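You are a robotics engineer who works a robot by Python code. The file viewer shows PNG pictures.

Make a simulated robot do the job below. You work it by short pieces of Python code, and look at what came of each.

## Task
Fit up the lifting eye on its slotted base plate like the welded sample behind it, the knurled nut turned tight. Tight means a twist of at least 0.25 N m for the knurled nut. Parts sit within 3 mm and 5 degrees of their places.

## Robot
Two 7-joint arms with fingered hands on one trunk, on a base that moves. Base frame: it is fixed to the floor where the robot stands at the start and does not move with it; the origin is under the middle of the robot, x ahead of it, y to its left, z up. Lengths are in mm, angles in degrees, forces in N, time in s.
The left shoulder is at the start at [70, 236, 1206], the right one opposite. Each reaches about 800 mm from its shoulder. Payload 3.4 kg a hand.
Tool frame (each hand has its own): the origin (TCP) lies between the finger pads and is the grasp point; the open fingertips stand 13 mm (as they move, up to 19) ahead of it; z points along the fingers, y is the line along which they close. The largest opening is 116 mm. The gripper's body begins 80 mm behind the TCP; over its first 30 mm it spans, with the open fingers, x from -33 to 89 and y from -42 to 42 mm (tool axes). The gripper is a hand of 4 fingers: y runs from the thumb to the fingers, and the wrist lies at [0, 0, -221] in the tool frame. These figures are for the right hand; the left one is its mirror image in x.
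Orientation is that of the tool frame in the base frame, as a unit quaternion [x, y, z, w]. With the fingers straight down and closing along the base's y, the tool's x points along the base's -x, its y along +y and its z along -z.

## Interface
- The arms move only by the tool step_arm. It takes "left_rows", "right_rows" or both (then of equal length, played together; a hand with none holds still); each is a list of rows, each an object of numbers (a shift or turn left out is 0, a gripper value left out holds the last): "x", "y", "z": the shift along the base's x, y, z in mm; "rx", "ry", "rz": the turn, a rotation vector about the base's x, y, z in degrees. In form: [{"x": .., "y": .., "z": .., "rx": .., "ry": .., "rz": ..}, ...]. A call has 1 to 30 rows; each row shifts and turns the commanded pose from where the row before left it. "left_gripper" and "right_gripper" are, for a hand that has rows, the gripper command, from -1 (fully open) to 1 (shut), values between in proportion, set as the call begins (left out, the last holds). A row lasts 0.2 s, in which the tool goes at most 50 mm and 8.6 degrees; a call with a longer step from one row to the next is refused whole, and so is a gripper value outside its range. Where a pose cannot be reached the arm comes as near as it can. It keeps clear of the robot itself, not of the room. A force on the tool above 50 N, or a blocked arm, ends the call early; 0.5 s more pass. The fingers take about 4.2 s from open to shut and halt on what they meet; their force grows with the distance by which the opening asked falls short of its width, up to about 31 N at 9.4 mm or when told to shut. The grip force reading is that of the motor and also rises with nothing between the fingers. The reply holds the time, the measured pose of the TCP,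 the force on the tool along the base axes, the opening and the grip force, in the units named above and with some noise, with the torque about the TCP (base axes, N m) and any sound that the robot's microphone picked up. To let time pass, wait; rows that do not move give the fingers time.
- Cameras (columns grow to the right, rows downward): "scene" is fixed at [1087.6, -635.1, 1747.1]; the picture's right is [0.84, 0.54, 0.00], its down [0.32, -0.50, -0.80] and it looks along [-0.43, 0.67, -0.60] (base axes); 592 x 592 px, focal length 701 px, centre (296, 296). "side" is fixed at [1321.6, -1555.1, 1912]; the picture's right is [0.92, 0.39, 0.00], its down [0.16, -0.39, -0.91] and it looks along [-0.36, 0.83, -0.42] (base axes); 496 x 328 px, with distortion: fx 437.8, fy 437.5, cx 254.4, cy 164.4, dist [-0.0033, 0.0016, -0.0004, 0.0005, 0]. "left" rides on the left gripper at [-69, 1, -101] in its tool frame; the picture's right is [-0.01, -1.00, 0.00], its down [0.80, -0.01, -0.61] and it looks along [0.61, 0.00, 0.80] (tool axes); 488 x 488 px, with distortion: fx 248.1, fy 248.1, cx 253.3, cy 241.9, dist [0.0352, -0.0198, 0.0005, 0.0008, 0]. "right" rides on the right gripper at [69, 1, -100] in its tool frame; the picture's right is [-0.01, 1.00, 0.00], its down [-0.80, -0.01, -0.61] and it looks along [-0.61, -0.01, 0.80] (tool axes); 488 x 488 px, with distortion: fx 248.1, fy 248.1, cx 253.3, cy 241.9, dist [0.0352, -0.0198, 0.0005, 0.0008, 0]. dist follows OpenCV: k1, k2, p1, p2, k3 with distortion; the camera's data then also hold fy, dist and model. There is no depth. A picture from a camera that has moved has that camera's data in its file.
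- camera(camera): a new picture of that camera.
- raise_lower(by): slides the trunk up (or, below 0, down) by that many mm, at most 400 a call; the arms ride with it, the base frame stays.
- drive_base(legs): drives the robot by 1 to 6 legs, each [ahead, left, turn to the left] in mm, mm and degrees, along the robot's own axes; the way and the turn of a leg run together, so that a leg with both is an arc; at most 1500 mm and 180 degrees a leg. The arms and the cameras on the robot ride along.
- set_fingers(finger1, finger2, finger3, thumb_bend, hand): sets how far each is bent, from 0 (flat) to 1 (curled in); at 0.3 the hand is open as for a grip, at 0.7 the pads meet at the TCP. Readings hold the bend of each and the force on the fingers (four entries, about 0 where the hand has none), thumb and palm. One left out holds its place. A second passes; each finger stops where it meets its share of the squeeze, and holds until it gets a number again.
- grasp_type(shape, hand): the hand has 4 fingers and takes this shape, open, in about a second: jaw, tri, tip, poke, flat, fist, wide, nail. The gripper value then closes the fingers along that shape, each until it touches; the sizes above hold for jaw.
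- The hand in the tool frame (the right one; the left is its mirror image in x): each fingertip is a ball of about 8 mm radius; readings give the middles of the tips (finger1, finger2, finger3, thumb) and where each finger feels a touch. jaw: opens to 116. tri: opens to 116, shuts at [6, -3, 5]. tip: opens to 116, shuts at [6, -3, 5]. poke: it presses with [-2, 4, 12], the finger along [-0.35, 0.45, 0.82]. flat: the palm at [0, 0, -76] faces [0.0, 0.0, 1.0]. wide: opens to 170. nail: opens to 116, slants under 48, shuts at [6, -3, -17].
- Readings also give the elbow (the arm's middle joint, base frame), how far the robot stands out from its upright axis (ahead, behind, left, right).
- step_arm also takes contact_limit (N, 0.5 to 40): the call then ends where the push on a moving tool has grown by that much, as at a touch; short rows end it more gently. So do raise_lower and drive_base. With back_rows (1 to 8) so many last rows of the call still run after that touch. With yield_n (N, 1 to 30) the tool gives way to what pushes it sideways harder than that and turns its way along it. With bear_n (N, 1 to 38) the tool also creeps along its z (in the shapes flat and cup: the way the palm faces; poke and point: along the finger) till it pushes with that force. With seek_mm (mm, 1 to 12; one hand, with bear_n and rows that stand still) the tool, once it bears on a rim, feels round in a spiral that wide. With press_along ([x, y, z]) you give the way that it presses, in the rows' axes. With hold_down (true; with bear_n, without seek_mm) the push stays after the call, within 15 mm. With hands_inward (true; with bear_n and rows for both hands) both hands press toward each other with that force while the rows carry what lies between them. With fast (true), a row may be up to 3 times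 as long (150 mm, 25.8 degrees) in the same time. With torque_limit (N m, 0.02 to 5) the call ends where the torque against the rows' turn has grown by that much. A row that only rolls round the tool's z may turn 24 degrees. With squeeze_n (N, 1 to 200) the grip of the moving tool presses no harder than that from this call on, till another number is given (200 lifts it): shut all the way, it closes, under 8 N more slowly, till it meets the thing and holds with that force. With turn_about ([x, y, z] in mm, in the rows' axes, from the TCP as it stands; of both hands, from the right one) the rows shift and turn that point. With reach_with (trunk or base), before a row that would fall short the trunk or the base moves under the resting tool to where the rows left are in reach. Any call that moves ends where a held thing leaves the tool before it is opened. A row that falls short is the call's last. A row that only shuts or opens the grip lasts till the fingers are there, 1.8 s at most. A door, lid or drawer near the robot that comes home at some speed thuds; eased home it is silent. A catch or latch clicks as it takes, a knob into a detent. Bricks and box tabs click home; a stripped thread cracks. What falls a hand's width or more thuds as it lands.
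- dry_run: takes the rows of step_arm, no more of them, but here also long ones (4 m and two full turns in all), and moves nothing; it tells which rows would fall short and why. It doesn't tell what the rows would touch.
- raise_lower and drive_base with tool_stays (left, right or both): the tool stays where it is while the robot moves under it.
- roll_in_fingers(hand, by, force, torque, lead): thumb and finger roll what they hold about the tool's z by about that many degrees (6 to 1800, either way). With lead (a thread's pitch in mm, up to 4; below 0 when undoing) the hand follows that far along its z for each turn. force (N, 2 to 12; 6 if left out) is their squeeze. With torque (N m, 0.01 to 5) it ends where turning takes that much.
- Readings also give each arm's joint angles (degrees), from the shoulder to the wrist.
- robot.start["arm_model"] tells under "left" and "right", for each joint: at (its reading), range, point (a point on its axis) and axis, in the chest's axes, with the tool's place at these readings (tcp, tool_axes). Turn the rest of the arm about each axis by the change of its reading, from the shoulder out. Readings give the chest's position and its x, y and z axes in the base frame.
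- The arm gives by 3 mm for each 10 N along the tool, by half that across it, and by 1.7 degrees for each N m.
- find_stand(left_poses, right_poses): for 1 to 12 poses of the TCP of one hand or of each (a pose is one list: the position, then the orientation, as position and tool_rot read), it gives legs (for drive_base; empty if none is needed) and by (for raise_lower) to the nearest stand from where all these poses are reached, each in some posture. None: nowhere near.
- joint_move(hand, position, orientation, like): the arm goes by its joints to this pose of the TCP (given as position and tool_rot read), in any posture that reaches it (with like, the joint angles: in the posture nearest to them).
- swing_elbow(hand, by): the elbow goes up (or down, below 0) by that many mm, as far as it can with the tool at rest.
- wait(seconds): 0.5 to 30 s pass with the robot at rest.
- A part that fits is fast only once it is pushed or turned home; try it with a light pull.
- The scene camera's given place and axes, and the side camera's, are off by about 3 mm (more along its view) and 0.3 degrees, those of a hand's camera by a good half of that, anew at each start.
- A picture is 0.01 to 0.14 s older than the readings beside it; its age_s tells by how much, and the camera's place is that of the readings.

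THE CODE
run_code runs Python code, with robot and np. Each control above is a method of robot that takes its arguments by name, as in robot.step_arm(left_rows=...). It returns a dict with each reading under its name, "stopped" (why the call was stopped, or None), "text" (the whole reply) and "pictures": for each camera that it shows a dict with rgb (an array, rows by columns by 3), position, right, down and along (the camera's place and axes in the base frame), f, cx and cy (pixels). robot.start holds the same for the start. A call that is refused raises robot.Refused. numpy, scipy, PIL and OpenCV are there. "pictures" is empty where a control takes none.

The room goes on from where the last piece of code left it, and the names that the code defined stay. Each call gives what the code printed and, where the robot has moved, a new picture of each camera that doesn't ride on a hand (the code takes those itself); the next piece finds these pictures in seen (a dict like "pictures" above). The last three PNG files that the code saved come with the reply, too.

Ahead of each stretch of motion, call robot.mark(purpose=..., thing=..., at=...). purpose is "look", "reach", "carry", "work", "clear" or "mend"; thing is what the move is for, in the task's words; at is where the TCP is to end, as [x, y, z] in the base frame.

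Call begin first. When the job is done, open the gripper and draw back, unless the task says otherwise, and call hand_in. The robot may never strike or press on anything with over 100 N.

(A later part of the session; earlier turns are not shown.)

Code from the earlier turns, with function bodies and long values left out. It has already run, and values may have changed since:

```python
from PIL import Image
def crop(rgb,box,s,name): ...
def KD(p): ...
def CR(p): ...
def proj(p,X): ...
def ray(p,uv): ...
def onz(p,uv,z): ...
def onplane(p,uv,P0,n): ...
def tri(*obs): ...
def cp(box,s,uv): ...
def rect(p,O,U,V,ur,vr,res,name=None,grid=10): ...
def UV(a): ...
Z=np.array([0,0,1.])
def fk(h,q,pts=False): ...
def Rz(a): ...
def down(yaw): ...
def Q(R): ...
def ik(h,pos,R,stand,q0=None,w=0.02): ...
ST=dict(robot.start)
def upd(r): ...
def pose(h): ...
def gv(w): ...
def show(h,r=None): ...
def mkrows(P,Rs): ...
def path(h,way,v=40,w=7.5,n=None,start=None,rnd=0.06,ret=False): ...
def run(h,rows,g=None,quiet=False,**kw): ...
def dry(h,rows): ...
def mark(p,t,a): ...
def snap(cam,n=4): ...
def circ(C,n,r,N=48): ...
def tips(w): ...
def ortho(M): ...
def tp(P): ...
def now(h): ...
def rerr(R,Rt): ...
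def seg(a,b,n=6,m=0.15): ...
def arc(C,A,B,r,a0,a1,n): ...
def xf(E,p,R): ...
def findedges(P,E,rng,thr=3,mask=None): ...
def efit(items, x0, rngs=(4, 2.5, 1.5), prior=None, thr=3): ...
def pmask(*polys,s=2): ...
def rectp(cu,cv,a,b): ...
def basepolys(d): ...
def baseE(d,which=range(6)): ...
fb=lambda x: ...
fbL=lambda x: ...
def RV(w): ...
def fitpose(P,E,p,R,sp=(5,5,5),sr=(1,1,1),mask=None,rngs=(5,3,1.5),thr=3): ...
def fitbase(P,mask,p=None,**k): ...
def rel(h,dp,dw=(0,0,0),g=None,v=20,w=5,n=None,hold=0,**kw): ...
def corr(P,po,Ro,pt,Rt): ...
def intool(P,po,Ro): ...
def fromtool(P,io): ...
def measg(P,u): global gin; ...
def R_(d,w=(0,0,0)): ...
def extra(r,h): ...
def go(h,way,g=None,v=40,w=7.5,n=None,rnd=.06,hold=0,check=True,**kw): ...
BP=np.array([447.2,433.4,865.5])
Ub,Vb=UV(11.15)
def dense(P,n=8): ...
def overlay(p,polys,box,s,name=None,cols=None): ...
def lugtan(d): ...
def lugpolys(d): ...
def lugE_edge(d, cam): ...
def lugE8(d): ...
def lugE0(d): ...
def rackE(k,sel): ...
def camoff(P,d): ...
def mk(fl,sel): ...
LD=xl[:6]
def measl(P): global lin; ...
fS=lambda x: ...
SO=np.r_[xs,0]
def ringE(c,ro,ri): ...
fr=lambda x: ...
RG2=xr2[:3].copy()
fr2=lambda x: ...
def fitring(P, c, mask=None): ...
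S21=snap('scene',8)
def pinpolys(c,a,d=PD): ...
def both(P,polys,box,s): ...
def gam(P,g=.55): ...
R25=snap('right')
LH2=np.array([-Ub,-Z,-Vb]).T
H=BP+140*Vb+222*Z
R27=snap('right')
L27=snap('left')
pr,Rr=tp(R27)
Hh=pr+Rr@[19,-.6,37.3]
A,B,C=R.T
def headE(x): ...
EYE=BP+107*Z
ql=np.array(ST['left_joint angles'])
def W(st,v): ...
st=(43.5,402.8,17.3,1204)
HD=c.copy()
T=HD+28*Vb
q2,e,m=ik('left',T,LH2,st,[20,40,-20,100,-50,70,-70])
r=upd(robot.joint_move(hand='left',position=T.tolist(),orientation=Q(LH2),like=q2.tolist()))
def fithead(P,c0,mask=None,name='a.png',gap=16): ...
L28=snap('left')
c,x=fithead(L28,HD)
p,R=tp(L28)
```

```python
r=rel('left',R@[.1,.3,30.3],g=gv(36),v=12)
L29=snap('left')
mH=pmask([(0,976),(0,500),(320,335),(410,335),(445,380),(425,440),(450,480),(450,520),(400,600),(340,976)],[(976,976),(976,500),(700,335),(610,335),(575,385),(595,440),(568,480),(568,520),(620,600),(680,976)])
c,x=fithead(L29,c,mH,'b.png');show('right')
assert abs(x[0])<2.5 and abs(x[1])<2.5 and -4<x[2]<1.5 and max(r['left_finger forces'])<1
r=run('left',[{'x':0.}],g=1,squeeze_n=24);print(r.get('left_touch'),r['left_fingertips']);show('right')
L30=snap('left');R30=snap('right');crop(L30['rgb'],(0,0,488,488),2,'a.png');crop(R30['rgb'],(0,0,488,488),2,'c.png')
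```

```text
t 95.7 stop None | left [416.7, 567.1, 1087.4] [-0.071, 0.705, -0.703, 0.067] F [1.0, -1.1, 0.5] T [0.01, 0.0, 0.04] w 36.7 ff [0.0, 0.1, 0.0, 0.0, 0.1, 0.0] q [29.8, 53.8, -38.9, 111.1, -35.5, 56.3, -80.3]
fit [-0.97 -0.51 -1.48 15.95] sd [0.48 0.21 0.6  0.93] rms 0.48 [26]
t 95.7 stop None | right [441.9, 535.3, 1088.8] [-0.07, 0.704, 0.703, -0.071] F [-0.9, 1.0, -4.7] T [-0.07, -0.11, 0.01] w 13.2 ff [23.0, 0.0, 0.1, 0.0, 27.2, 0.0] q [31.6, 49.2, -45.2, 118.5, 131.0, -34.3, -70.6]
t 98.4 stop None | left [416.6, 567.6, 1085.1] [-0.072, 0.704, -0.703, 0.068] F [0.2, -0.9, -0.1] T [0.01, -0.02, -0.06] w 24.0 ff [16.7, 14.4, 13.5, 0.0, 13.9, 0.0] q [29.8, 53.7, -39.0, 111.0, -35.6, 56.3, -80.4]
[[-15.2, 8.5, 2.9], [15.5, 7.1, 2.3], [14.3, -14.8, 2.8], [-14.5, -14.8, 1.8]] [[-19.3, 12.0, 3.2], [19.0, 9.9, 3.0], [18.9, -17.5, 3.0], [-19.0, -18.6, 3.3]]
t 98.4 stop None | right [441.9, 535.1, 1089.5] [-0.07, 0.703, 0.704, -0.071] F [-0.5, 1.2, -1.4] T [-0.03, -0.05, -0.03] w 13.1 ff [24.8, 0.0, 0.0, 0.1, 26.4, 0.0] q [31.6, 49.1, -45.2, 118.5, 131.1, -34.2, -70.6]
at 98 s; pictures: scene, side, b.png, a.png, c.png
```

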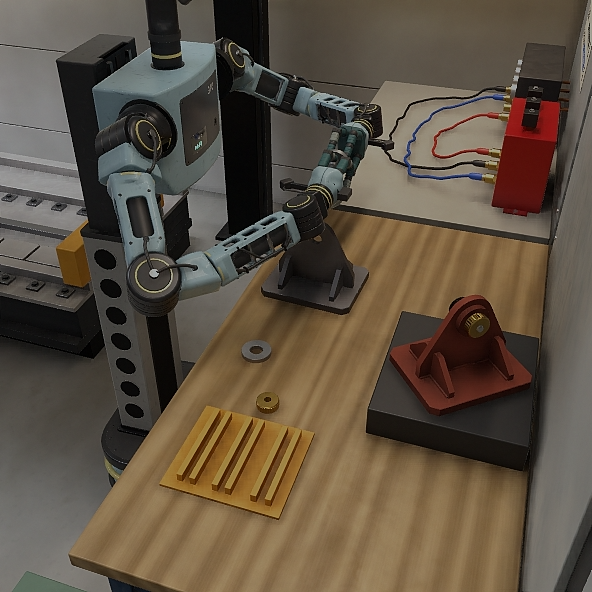

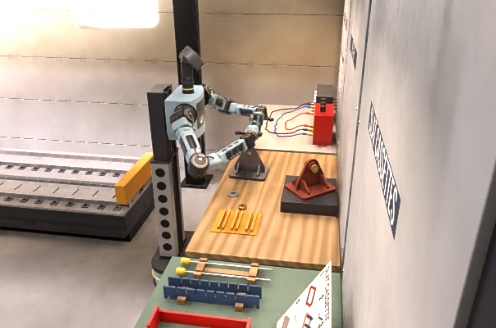

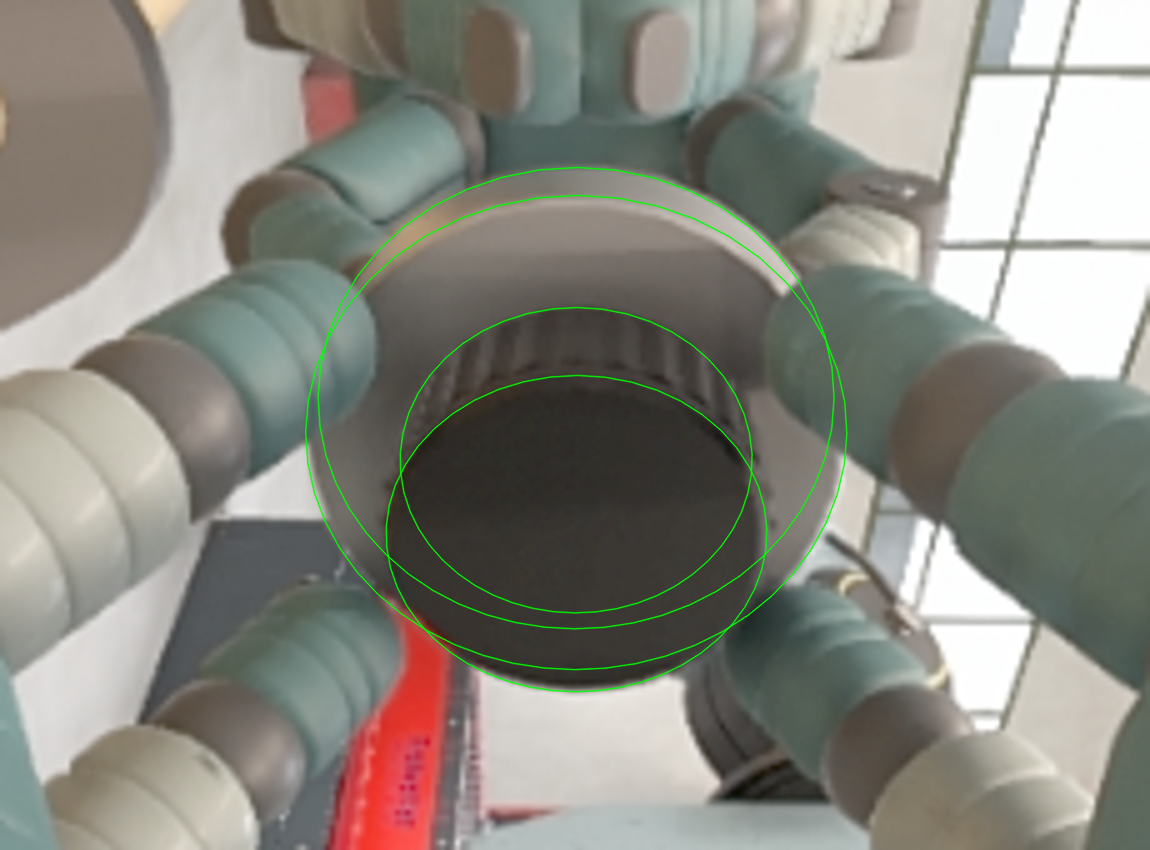

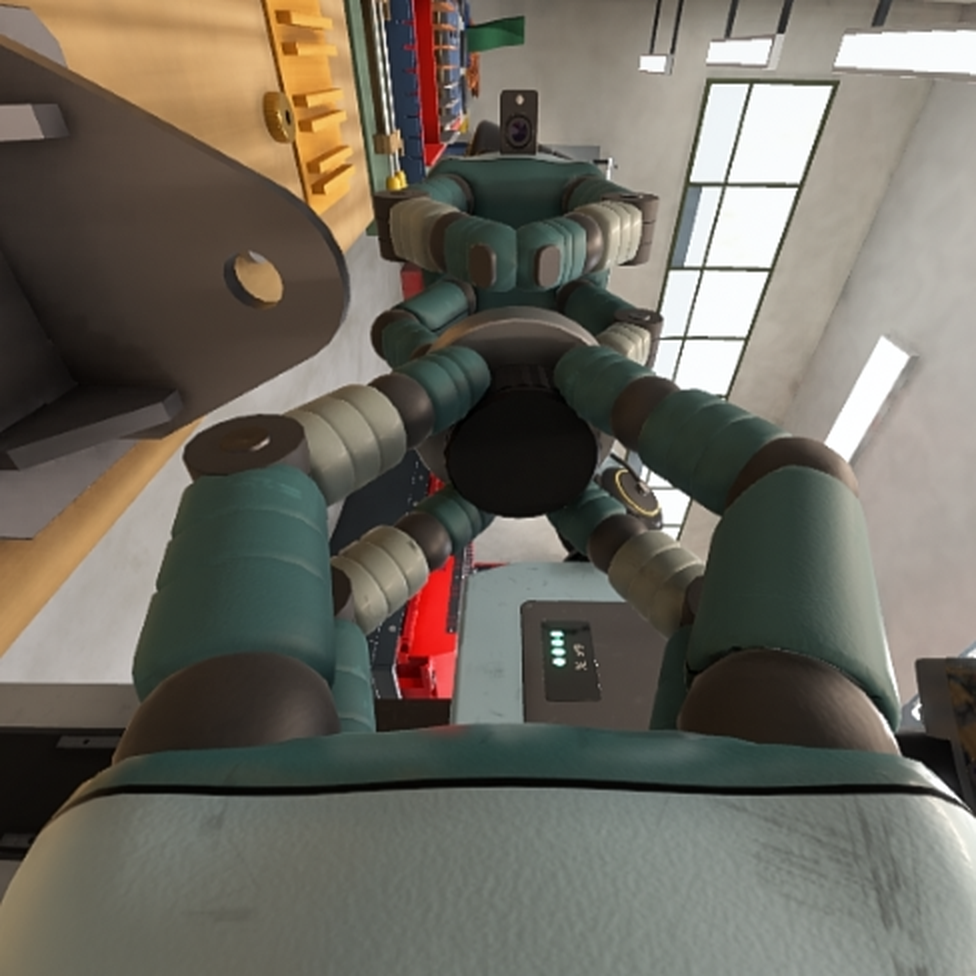

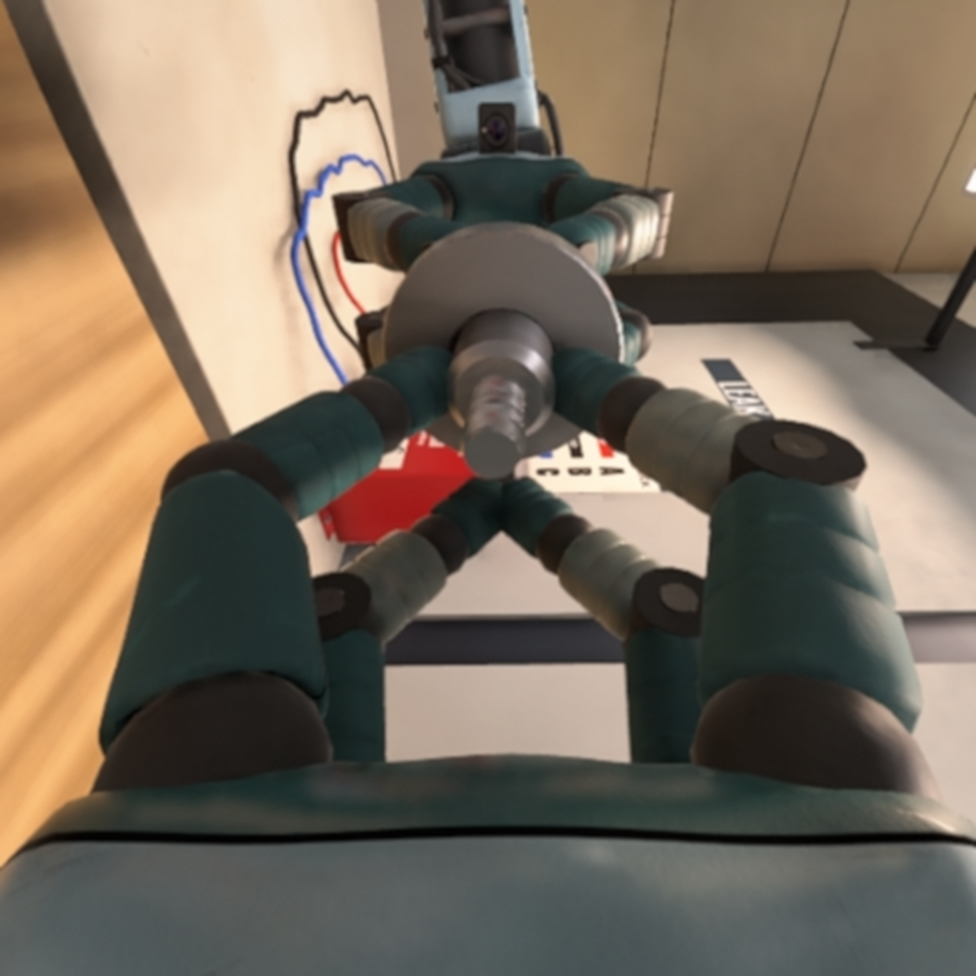

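```python
p,R=now('right')
mark('clear','pin with its cheek ring',p-70*Vb)
r=run('right',[{'x':0.}],g=gv(48));show('left');print(r.get('left_touch'),r['left_fingertips'],r['left_finger_force'])
L31=snap('left');R31=snap('right');crop(gam(L31,.7)['rgb'],(130,110,380,300),4,'a.png');crop(gam(R31,.7)['rgb'],(150,80,360,270),5,'b.png')
```

```text
t 99.8 stop None | right [443.0, 535.3, 1088.8] [-0.069, 0.703, 0.705, -0.072] F [-0.2, -0.2, -0.5] T [-0.01, 0.0, 0.0] w 48.0 ff [0.0, 0.0, 0.1, 0.1, 0.0, 0.0] q [31.5, 49.0, -45.2, 118.3, 131.1, -34.3, -70.7]
t 99.8 stop None | left [416.5, 567.9, 1084.9] [-0.071, 0.706, -0.702, 0.068] F [-0.5, -0.3, 0.4] T [0.1, 0.05, -0.01] w 24.0 ff [17.4, 15.2, 13.0, 0.0, 13.5, 0.0] q [29.8, 53.7, -39.0, 111.0, -35.7, 56.4, -80.4]
[[-15.3, 7.7, 2.4], [15.1, 5.7, 3.1], [14.1, -15.3, 3.0], [-14.9, -15.5, 1.9]] [[-19.3, 12.0, 3.2], [19.0, 9.9, 3.0], [18.9, -17.5, 3.0], [-19.0, -18.6, 3.3]] 16.6
at 100 s; pictures: scene, side, a.png, b.png
```

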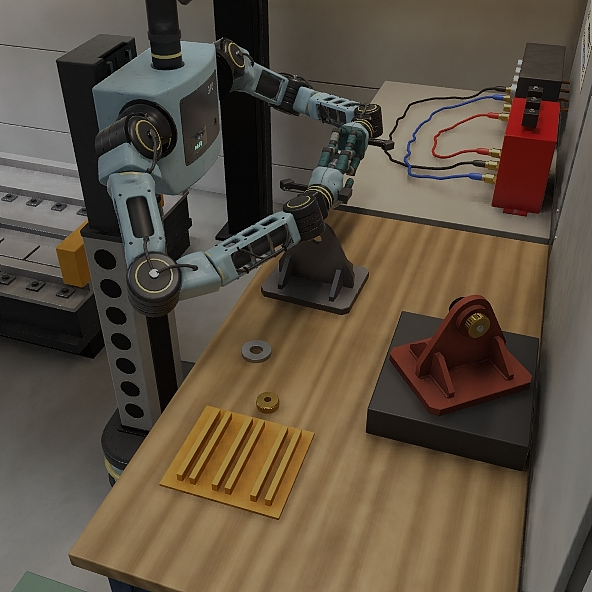

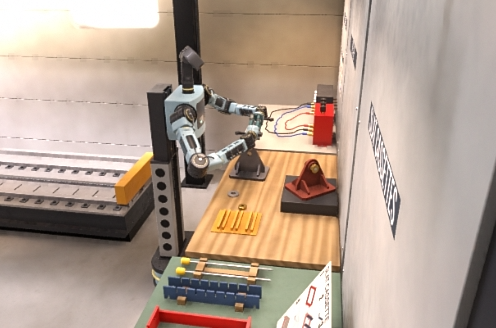

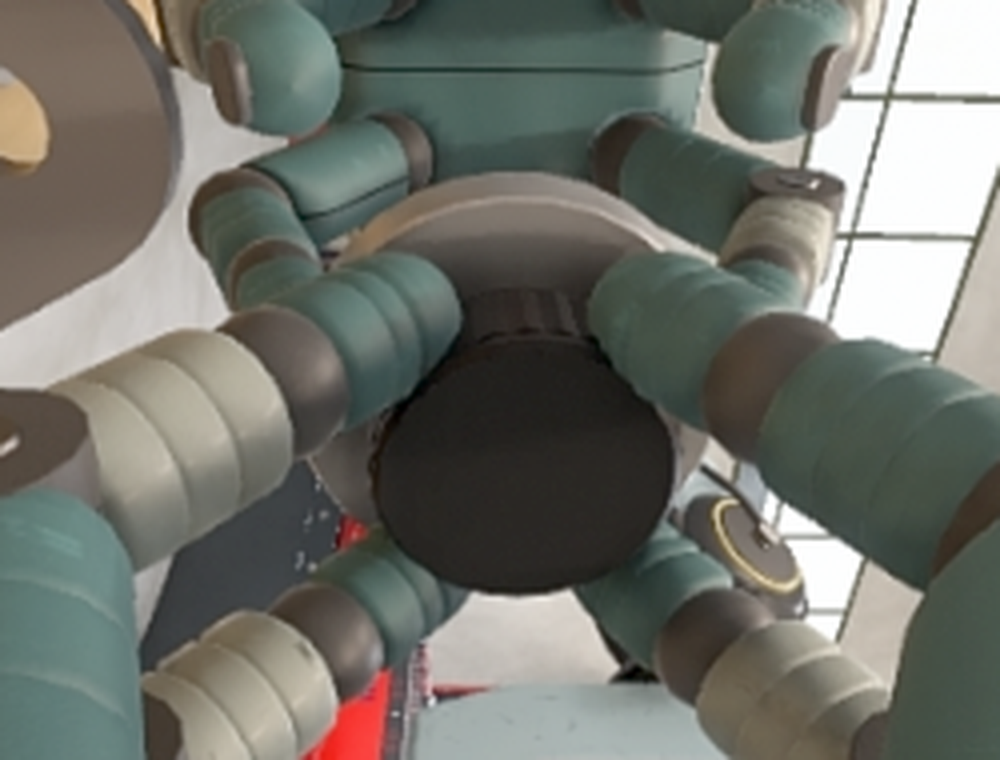

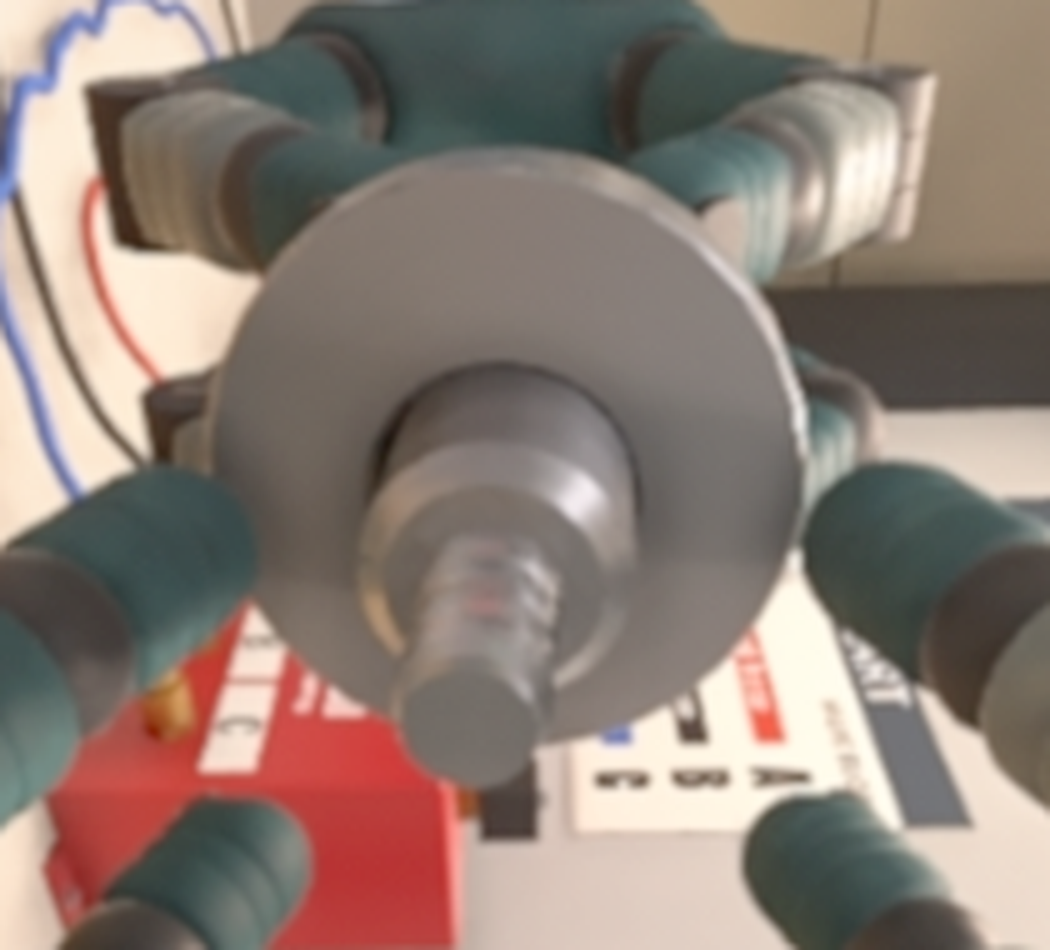

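```python
# pin frame: z from the head's outer face to the tip, x toward the right camera
EX,EY,EZ=np.eye(3)
def pinEr(d,ring=True):
    hs,rs,hc,rc,ht,rt=d[:6]
    E=[arc([0,0,hs],EX,EY,rs,-115,115,16),arc([0,0,hc],EX,EY,rc,-100,100,12),arc([0,0,ht],EX,EY,rt,120,240,8),arc([0,0,ht],EX,EY,rt,-50,50,6),arc([0,0,ht-1.5],EX,EY,5.9,85,100,3),arc([0,0,ht-1.5],EX,EY,5.9,-100,-85,3)]
    return np.vstack(E)
def ringEr(o): return np.vstack([arc(o+24*EZ,EX,EY,28.7,50,95,8),arc(o+24*EZ,EX,EY,28.7,-95,-50,8),arc(o+24*EZ,EX,EY,28.7,130,155,5),arc(o+24*EZ,EX,EY,28.7,-155,-130,5),arc(o+16*EZ,EX,EY,28.7,-30,30,8)])
def pinP(d): return [circ([0,0,h],EZ,r) for h,r in np.reshape(d[:6],(3,2))]+[circ([0,0,0],EZ,18.3)]
Rp25=Rz(191.15)
f25=lambda x:xf(np.vstack([pinEr(x[3:9]),ringEr(np.array([0,x[9],0]))]),x[:3],Rp25)
x25=efit([(R25,f25,None)],np.r_[313.3,672.2,875.7-24,42.9,12.2,45.6,9.5,66.2,5.2,0],rngs=(2,1.5,1.2),thr=1.5,prior=lambda x:[(x[7]-66.2)*.5,(x[3]-42.9)*.5])
PD2=x25[3:9]
a=overlay(gam(R25,.7),[q@Rp25.T+x25[:3] for q in pinP(PD2)[:3]+[circ(24*EZ,EZ,28.7)]],(185,100,325,250),5)
pr,Rr=tp(R31);Rp0=np.array([-Ub,-Z,-Vb]).T
p31=pr+Rr@[18.5,2,39.3];Rp31=Rp0@RV([-5,0,0])
f31=lambda x:xf(np.vstack([pinEr(PD2),ringEr(np.array([0,x[5],0]))]),p31+Rp31@x[:3],Rp31@RV([x[3],x[4],0]))
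x31=efit([(R31,f31,None)],np.r_[np.zeros(5),.6],rngs=(3,2,1.5,1.2),thr=1.5,prior=lambda x:[(x[5]-.6)*1.])
pp=p31+Rp31@x31[:3];Rp=Rp31@RV([x31[3],x31[4],0])
b=overlay(gam(R31,.7),[q@Rp.T+pp for q in pinP(PD2)[:3]+[circ([0,x31[5],24],EZ,28.7)]],(185,100,325,250),5)
Image.fromarray(np.hstack([a,b])).save('a.png')
pl,Rl=tp(L31);print('pin in left tool',Rl.T@(pp-pl),'axis',Rl.T@Rp[:,2]*57.3,'world',np.array([Rp[:,2]@Ub,Rp[2,2]])*57.3)
ax=Rl.T@Rp[:,2];Rpin=Rl.T@Rp
fh=lambda x:xf(np.vstack([arc([0,0,0],EX,EY,x[3],-100,100,24),arc([0,x[4],24],EX,EY,28.7,150,210,10),arc([0,x[4],16],EX,EY,28.7,70,90,3),arc([0,x[4],16],EX,EY,28.7,-90,-70,3)]),pl+Rl@x[:3],Rp)
xh=efit([(L31,fh,None)],[-.8,-3.2,-1.5,18.3,.6],rngs=(3,2,1.2),prior=lambda x:[(x[3]-18.3)*3,(x[2]+1.5)*.5])
overlay(gam(L31,.7),[q@Rp.T+pl+Rl@xh[:3] for q in pinP(PD2)+[circ([0,xh[4],h],EZ,28.7) for h in(16,24)]],(130,110,380,300),4,'b.png');
```

```text
fit [312.84 672.47 852.13  42.36  11.92  44.98   9.36  65.23   5.46   0.64] sd [0.07 0.04 0.18 0.2  0.05 0.24 0.06 0.15 0.05 0.07] rms 0.32 [78]
fit [1.23 1.45 1.52 1.3  0.85 0.4 ] sd [0.1  0.25 0.22 0.26 0.16 0.17] rms 0.41 [75]
pin in left tool [-0.83 -2.61  1.39] axis [ 0.83  3.48 57.19] world [-0.85 -3.7 ]
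fit [-1.8  -3.24 -2.87 18.28  0.53] sd [0.12 0.07 0.26 0.09 0.16] rms 0.33 [35]
at 100 s; pictures: a.png, b.png
```

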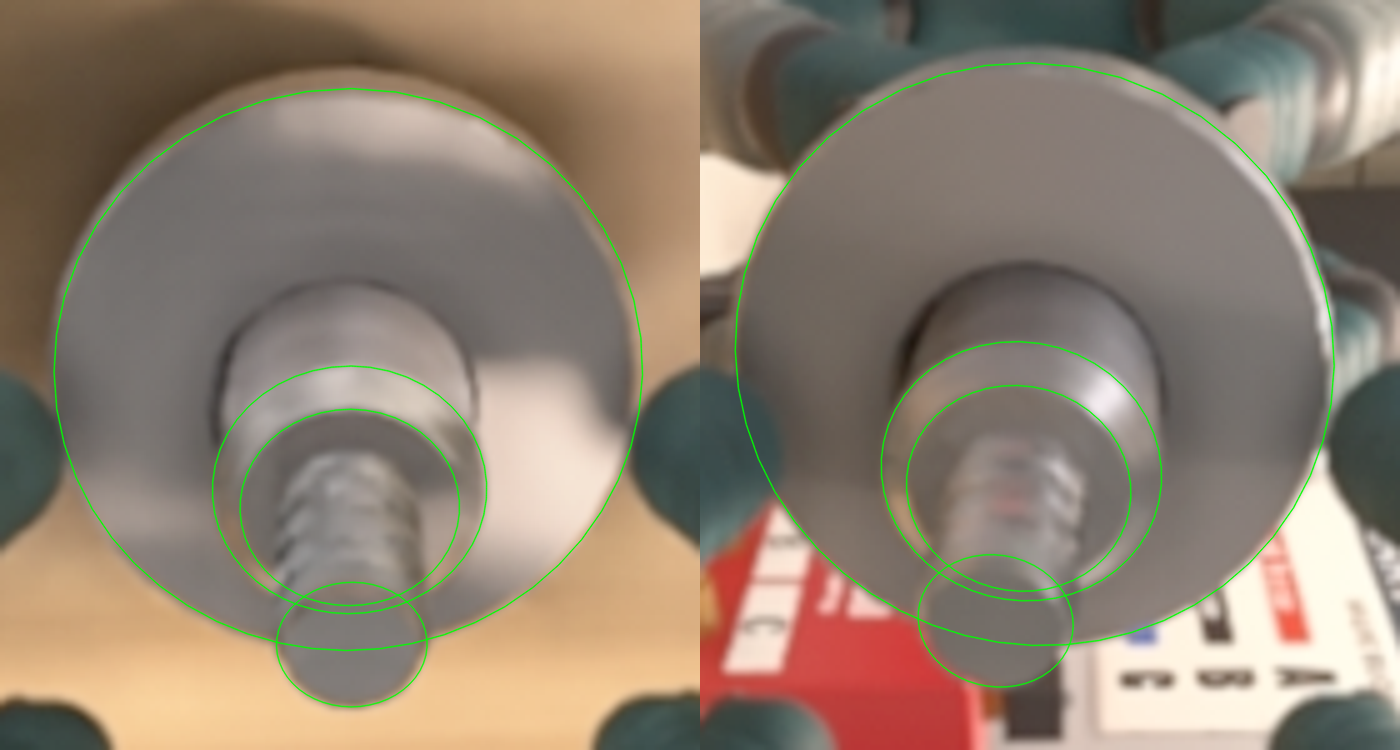

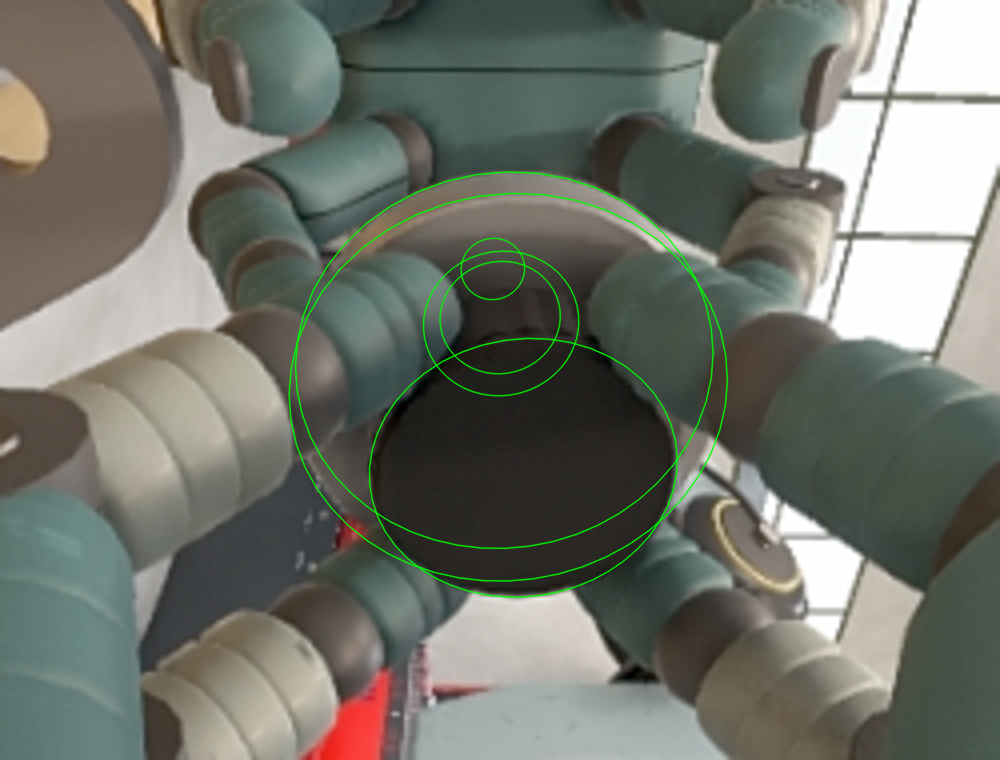

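```python
RL=Rz(101.15)   # lug frame: x=+V, y=-U
def lugEf(d,s,eye=True,sides=(1,-1),top=(40,140)):
    L,Hs,He,Rt,T=d[:5];a,t=lugtan(d);X=s*T/2
    E=[seg([X,k*(L-14),Hs+27],[X,k*t[0],t[1]],12,.02) for k in sides]
    E=[]
    for k in sides:
        P0=np.array([X,k*L,Hs]);P1=np.array([X,k*t[0],t[1]]);E.append(seg(P0+.3*(P1-P0),P1,12,.02))
    if top: E.append(arc([X,0,He],EY,EZ,Rt,*top,12))
    if eye: E.append(arc([X,0,He],EY,EZ,12.9,0,345,24))
    return np.vstack(E)
pL,RLf=fitpose(L31,lugEf(LD,1,top=None),BP,RL,sr=(.5,1.,.5),rngs=(5,3,2,1.2))
print(pL-BP,rerr(RLf,RL));EYEl=pL+RLf@[0,0,107];print('eye',EYEl,EYEl-EYE)
overlay(gam(L31,.7),[q@RLf.T+pL for q in lugpolys(LD)],(0,0,200,260),4,'a.png')
pS,RS=fitpose(S24c:=camoff(S21,-SO),np.vstack([lugEf(LD,-1,eye=False,sides=(1,),top=None),lugEf(LD,1,eye=False,sides=(-1,),top=(110,150)),arc([-6,0,107],EY,EZ,12.9,80,170,6),arc([6,0,107],EY,EZ,12.9,260,350,6)]),BP,RL,sp=(.7,2,.5),sr=(.3,1.,.3),rngs=(2,1.5,1.2));print(pS-BP,rerr(RS,RL),pS+RS@[0,0,107]-EYE)
```

```text
fit [ 9.43 -4.29  3.86  0.01  0.53 -0.18] sd [1.73 0.42 0.39 0.19 0.84 0.53] rms 0.31 [36]
[ 2.39 10.08  3.86] [-0.52 -0.09 -0.18]
eye [449.42 444.46 976.35] [ 2.22 11.06  3.85]
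fit [-0.36 -1.03 -0.47  0.14 -0.74 -0.22] sd [0.75 0.46 0.61 0.25 0.47 0.37] rms 0.19 [48]
[ 1.08 -0.15 -0.47] [ 0.7   0.29 -0.22] [ 1.61 -1.46 -0.48]
at 100 s; pictures: a.png
```

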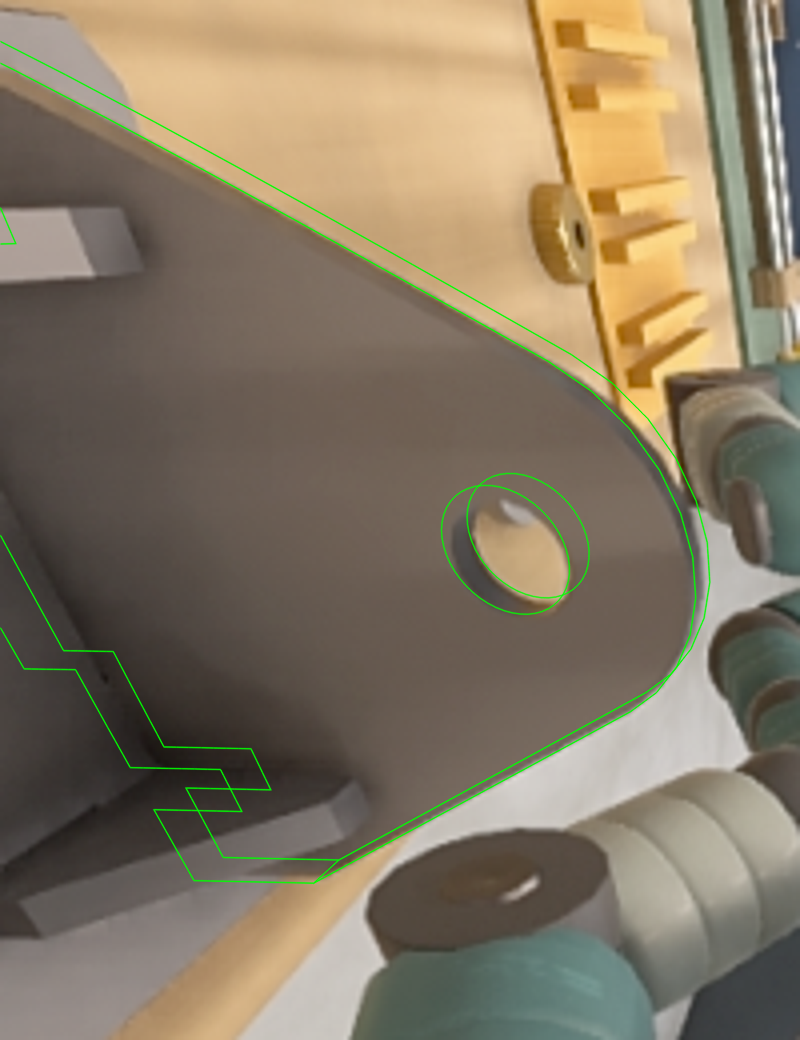

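```python
def lugsil(P,p,R,d=None,eye=True,lo=.3):
    L,Hs,He,Rt,T=LD[:5];a,t=lugtan(LD);c=R.T@(P['position']-p);s=np.sign(c[0]);E=[]
    P0=np.array([0,L,Hs]);P1=np.array([0,*t]);M=np.array([1,-1,1])
    E=np.vstack([seg(P0+lo*(P1-P0),P1,14,.02),arc([0,0,He],EY,EZ,Rt,a+3,180-a-3,18),seg(P1*M,(P0+lo*(P1-P0))*M,14,.02)])
    n=np.c_[0*E[:,0],E[:,5],-E[:,4]];vis=((c-E[:,:3])*n).sum(1)>0
    E[:,0]=np.where(vis,-s,s)*T/2
    if eye:
        b=np.degrees(np.arctan2(c[2]-He,c[1]))
        E=np.vstack([E,arc([s*T/2,0,He],EY,EZ,12.9,b-60,b+60,10),arc([-s*T/2,0,He],EY,EZ,12.9,b+120,b+240,10)])
    return E
for P in (L27,L28,L31):
    pL,RLf=fitpose(P,lugsil(P,BP,RL),BP,RL,sp=(3,3,3),sr=(.5,1.,.5),rngs=(4,2,1.2))
    print(rerr(RLf,RL));EYEl=pL+RLf@[0,0,107];print('eye',EYEl,EYEl-EYE)
overlay(gam(L31,.7),[q@RLf.T+pL for q in lugpolys(LD)],(0,0,200,260),4,'a.png');
```

```text
fit [-3.04  0.86 -0.88  0.26  1.6   0.19] sd [1.07 0.28 0.2  0.15 0.47 0.43] rms 0.23 [65]
[-1.62 -0.06  0.19]
eye [446.83 433.27 971.57] [-0.37 -0.13 -0.93]
fit [-1.71  2.12 -1.21  0.19  1.45  0.51] sd [0.98 0.26 0.21 0.14 0.44 0.49] rms 0.19 [65]
[-1.46 -0.1   0.51]
eye [445.26 434.03 971.26] [-1.94  0.63 -1.24]
fit [-2.67  0.82 -0.87  0.31  1.52  0.2 ] sd [0.84 0.24 0.19 0.13 0.4  0.39] rms 0.24 [66]
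[-1.55  0.    0.2 ]
eye [446.92 433.52 971.6 ] [-0.28  0.12 -0.9 ]
at 100 s; pictures: a.png
```

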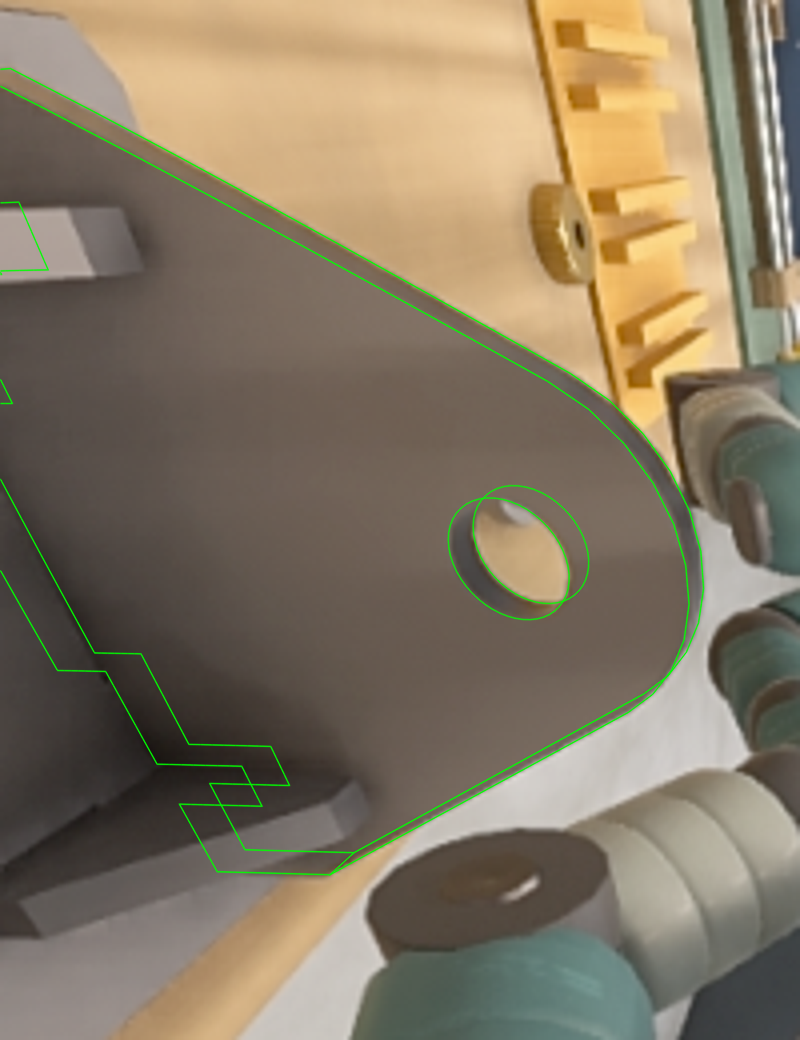

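```python
EYE=np.array([446.8,433.5,971.6])
pin_in=(np.array([-1.2,-3.2,-2.0]),Rl.T@Rp@RV([-.3,0,0]))
RPT=np.array([-Ub,-Z,-Vb]).T
def ltool(face,Rpt=RPT):
    R=Rpt@pin_in[1].T;return face-R@pin_in[0],R
pr,Rr=now('right');pl,Rl=now('left')
N=24
rr=path('right',[(pr-60*Vb+2*Z,Rr),(pr-175*Vb+12*Z,RV(-25*Ub)@Rr),(RG2+110*Z,down(11.15)),(RG2+30*Z,down(11.15))],n=N,start=(pr,Rr),rnd=.035)
lr=[{'x':0.}]*6+path('left',[ltool(EYE+92*Vb+30*Z),ltool(EYE+85*Vb)],n=12,v=20,start=(pl,Rl),rnd=.08)+[{'x':0.}]*6
t=robot.dry_run(left_rows=lr,right_rows=rr)['text'];print(t)
assert 'short' not in t
mark('carry','pin with its cheek ring',ltool(EYE+30*Vb)[0])
r=upd(robot.step_arm(left_rows=lr,right_rows=rr,right_gripper=gv(62)));show('right');show('left');extra(r,'right')
R32=snap('right');L32=snap('left');crop(R32['rgb'],(0,0,488,488),2,'a.png');crop(gam(L32,.7)['rgb'],(0,0,488,488),2,'b.png')
```

```text
every row is in reach
left fingertips at the last pose, as now bent (base frame): [[449.0, 514.0, 957.0], [412.0, 506.0, 959.0], [411.0, 508.0, 987.0], [449.0, 516.0, 988.0]]
right fingertips at the last pose, as now bent (base frame): [[445.0, 206.0, 884.0], [482.0, 213.0, 886.0], [494.0, 150.0, 885.0], [457.0, 143.0, 885.0]]
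t 105.9 stop None | right [471.2, 176.4, 890.7] [-0.098, 0.995, -0.001, 0.003] F [0.4, -0.7, 0.0] T [-0.01, -0.02, -0.03] w 61.4 ff [0.0, 0.0, 0.0, 0.0, 0.0, 0.0] q [13.6, 89.3, -31.9, 129.0, 77.4, -76.1, -43.1]
t 105.9 stop None | left [427.9, 513.2, 969.9] [0.072, -0.679, 0.727, -0.075] F [-0.6, 0.0, 0.2] T [0.1, -0.01, -0.01] w 24.0 ff [17.7, 15.3, 13.7, 0.0, 13.6, 0.0] q [21.2, 38.4, -45.4, 96.5, -40.8, 56.9, -97.7]
at 106 s; pictures: scene, side, a.png, b.png
```

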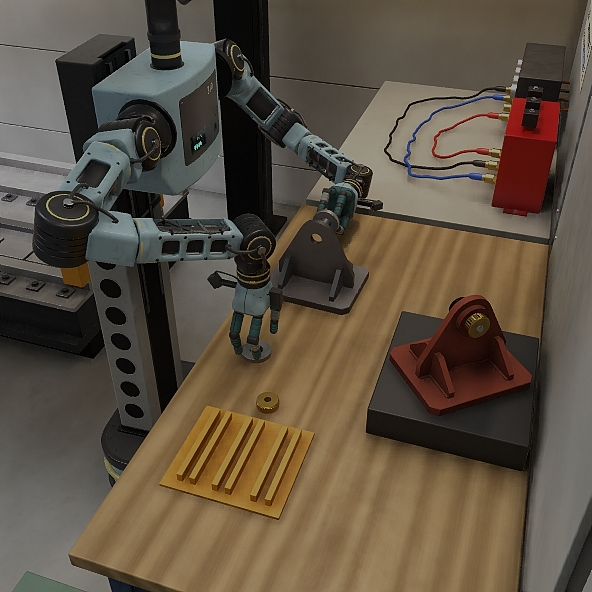

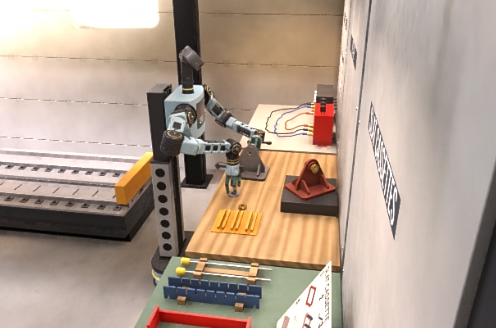

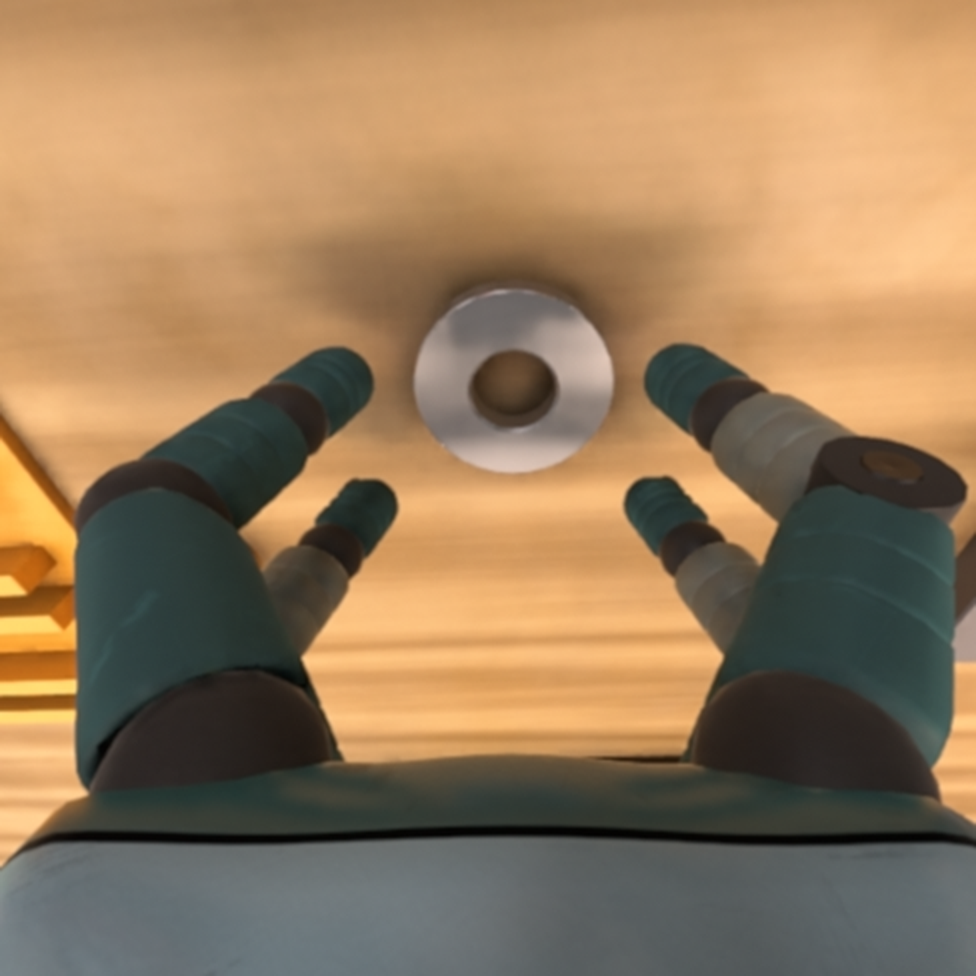

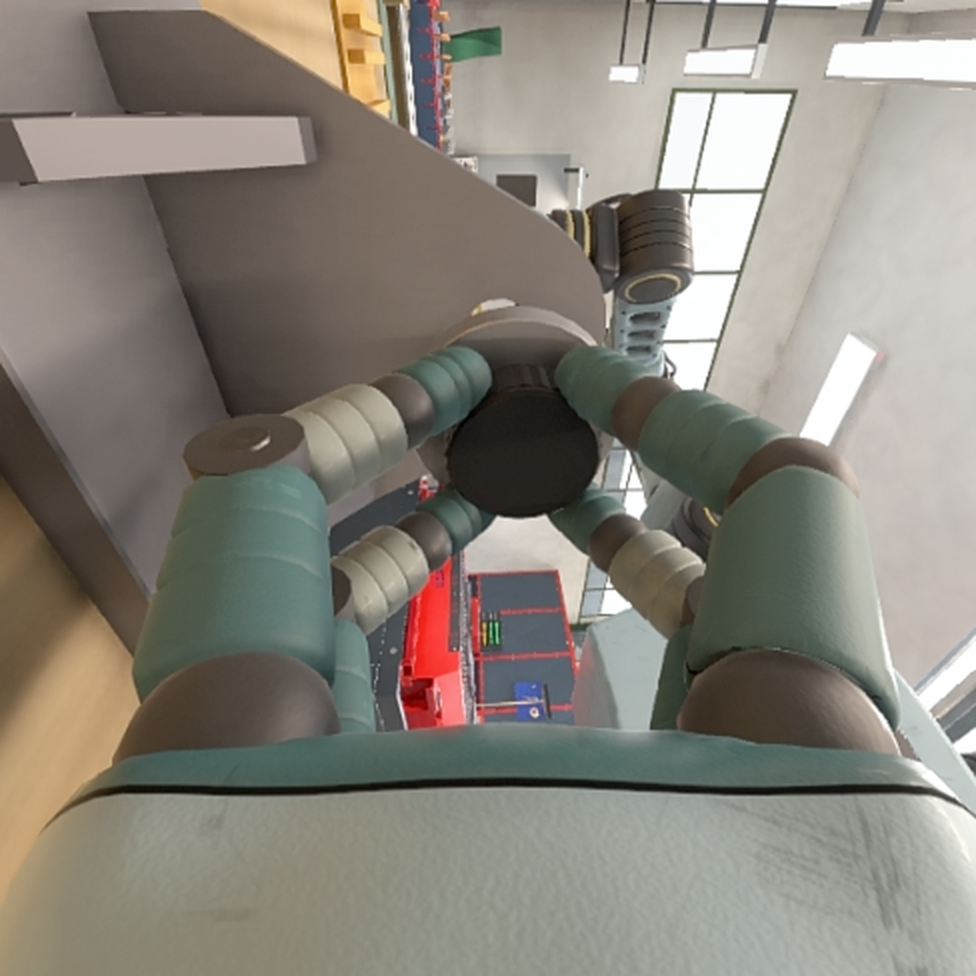

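```python
mLH=pmask([(0,976),(120,640),(175,430),(280,400),(420,335),(470,308),(540,300),(600,335),(700,375),(860,450),(976,976)])
def measpin(P,extraE=True):
    global pin_in
    pl,Rl=tp(P);Rp=Rl@pin_in[1]
    fh=lambda x:xf(np.vstack([arc([0,0,0],EX,EY,18.3,-100,100,24),arc([0,x[3],24],EX,EY,28.7,150,210,10)]),pl+Rl@x[:3],Rp)
    xh=efit([(P,fh,None)],[-1.8,-3.24,-2.87,.5],rngs=(3,2,1.2),prior=lambda x:[(x[2]+2.87)*1])
    R0_=RL@RV([0,1,0]);p0_=EYE-R0_@[0,0,107]
    E=np.vstack([lugsil(P,p0_,R0_,lo=.05),seg([6,-85,2],[6,-85,28],6),seg([6,-45,0],[6,45,0],14)])
    pL,RLf=fitpose(P,E,p0_,R0_,sp=(3,3,3),sr=(.5,1.,.5),rngs=(5,3,1.5),mask=mLH)
    e=pL+RLf@[6,0,107];f=pl+Rl@(pin_in[0]+xh[:3]-[-1.8,-3.24,-2.87]);sh=f+Rp[:,2]*43
    print('eye face',e,'lug rot',rerr(RLf,RL),'shoulder-eye uvz',np.array([Ub,Vb,Z])@(sh-e),'axis u,z',np.array([Ub,Z])@Rp[:,2]*57.3)
    overlay(gam(P,.7),[q@RLf.T+pL for q in lugpolys(LD)]+[q@Rp.T+f for q in pinP(PD2)],(20,0,360,290),3,'a.png',cols=[(0,255,0)]*5+[(255,0,0)]*4)
    return e,f,Rp
e,f,Rp=measpin(L32)
S32=snap('scene',8);S32c=camoff(S32,-SO);o=EYE+6*Vb-e
Image.fromarray(both(gam(S32c,.6),[q@Rp.T+f+o for q in pinP(PD2)[:3]+[circ([0,.5,24],EZ,28.7)]]+[q@RL.T+EYE-107*Z for q in lugpolys(LD)],(295,195,355,260),11)).save('b.png')
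```

```text
fit [-1.78 -3.68 -3.05  0.67] sd [0.1  0.07 0.16 0.21] rms 0.35 [34]
fit [-2.38  0.07  0.59  0.01  1.16  0.13] sd [0.54 0.09 0.21 0.14 0.91 0.41] rms 0.40 [47]
eye face [445.61 439.18 971.95] lug rot [-2.12 -0.41  0.13] shoulder-eye uvz [-2.01 36.46  1.8 ] axis u,z [-0.    0.19]
at 106 s; pictures: a.png, b.png
```

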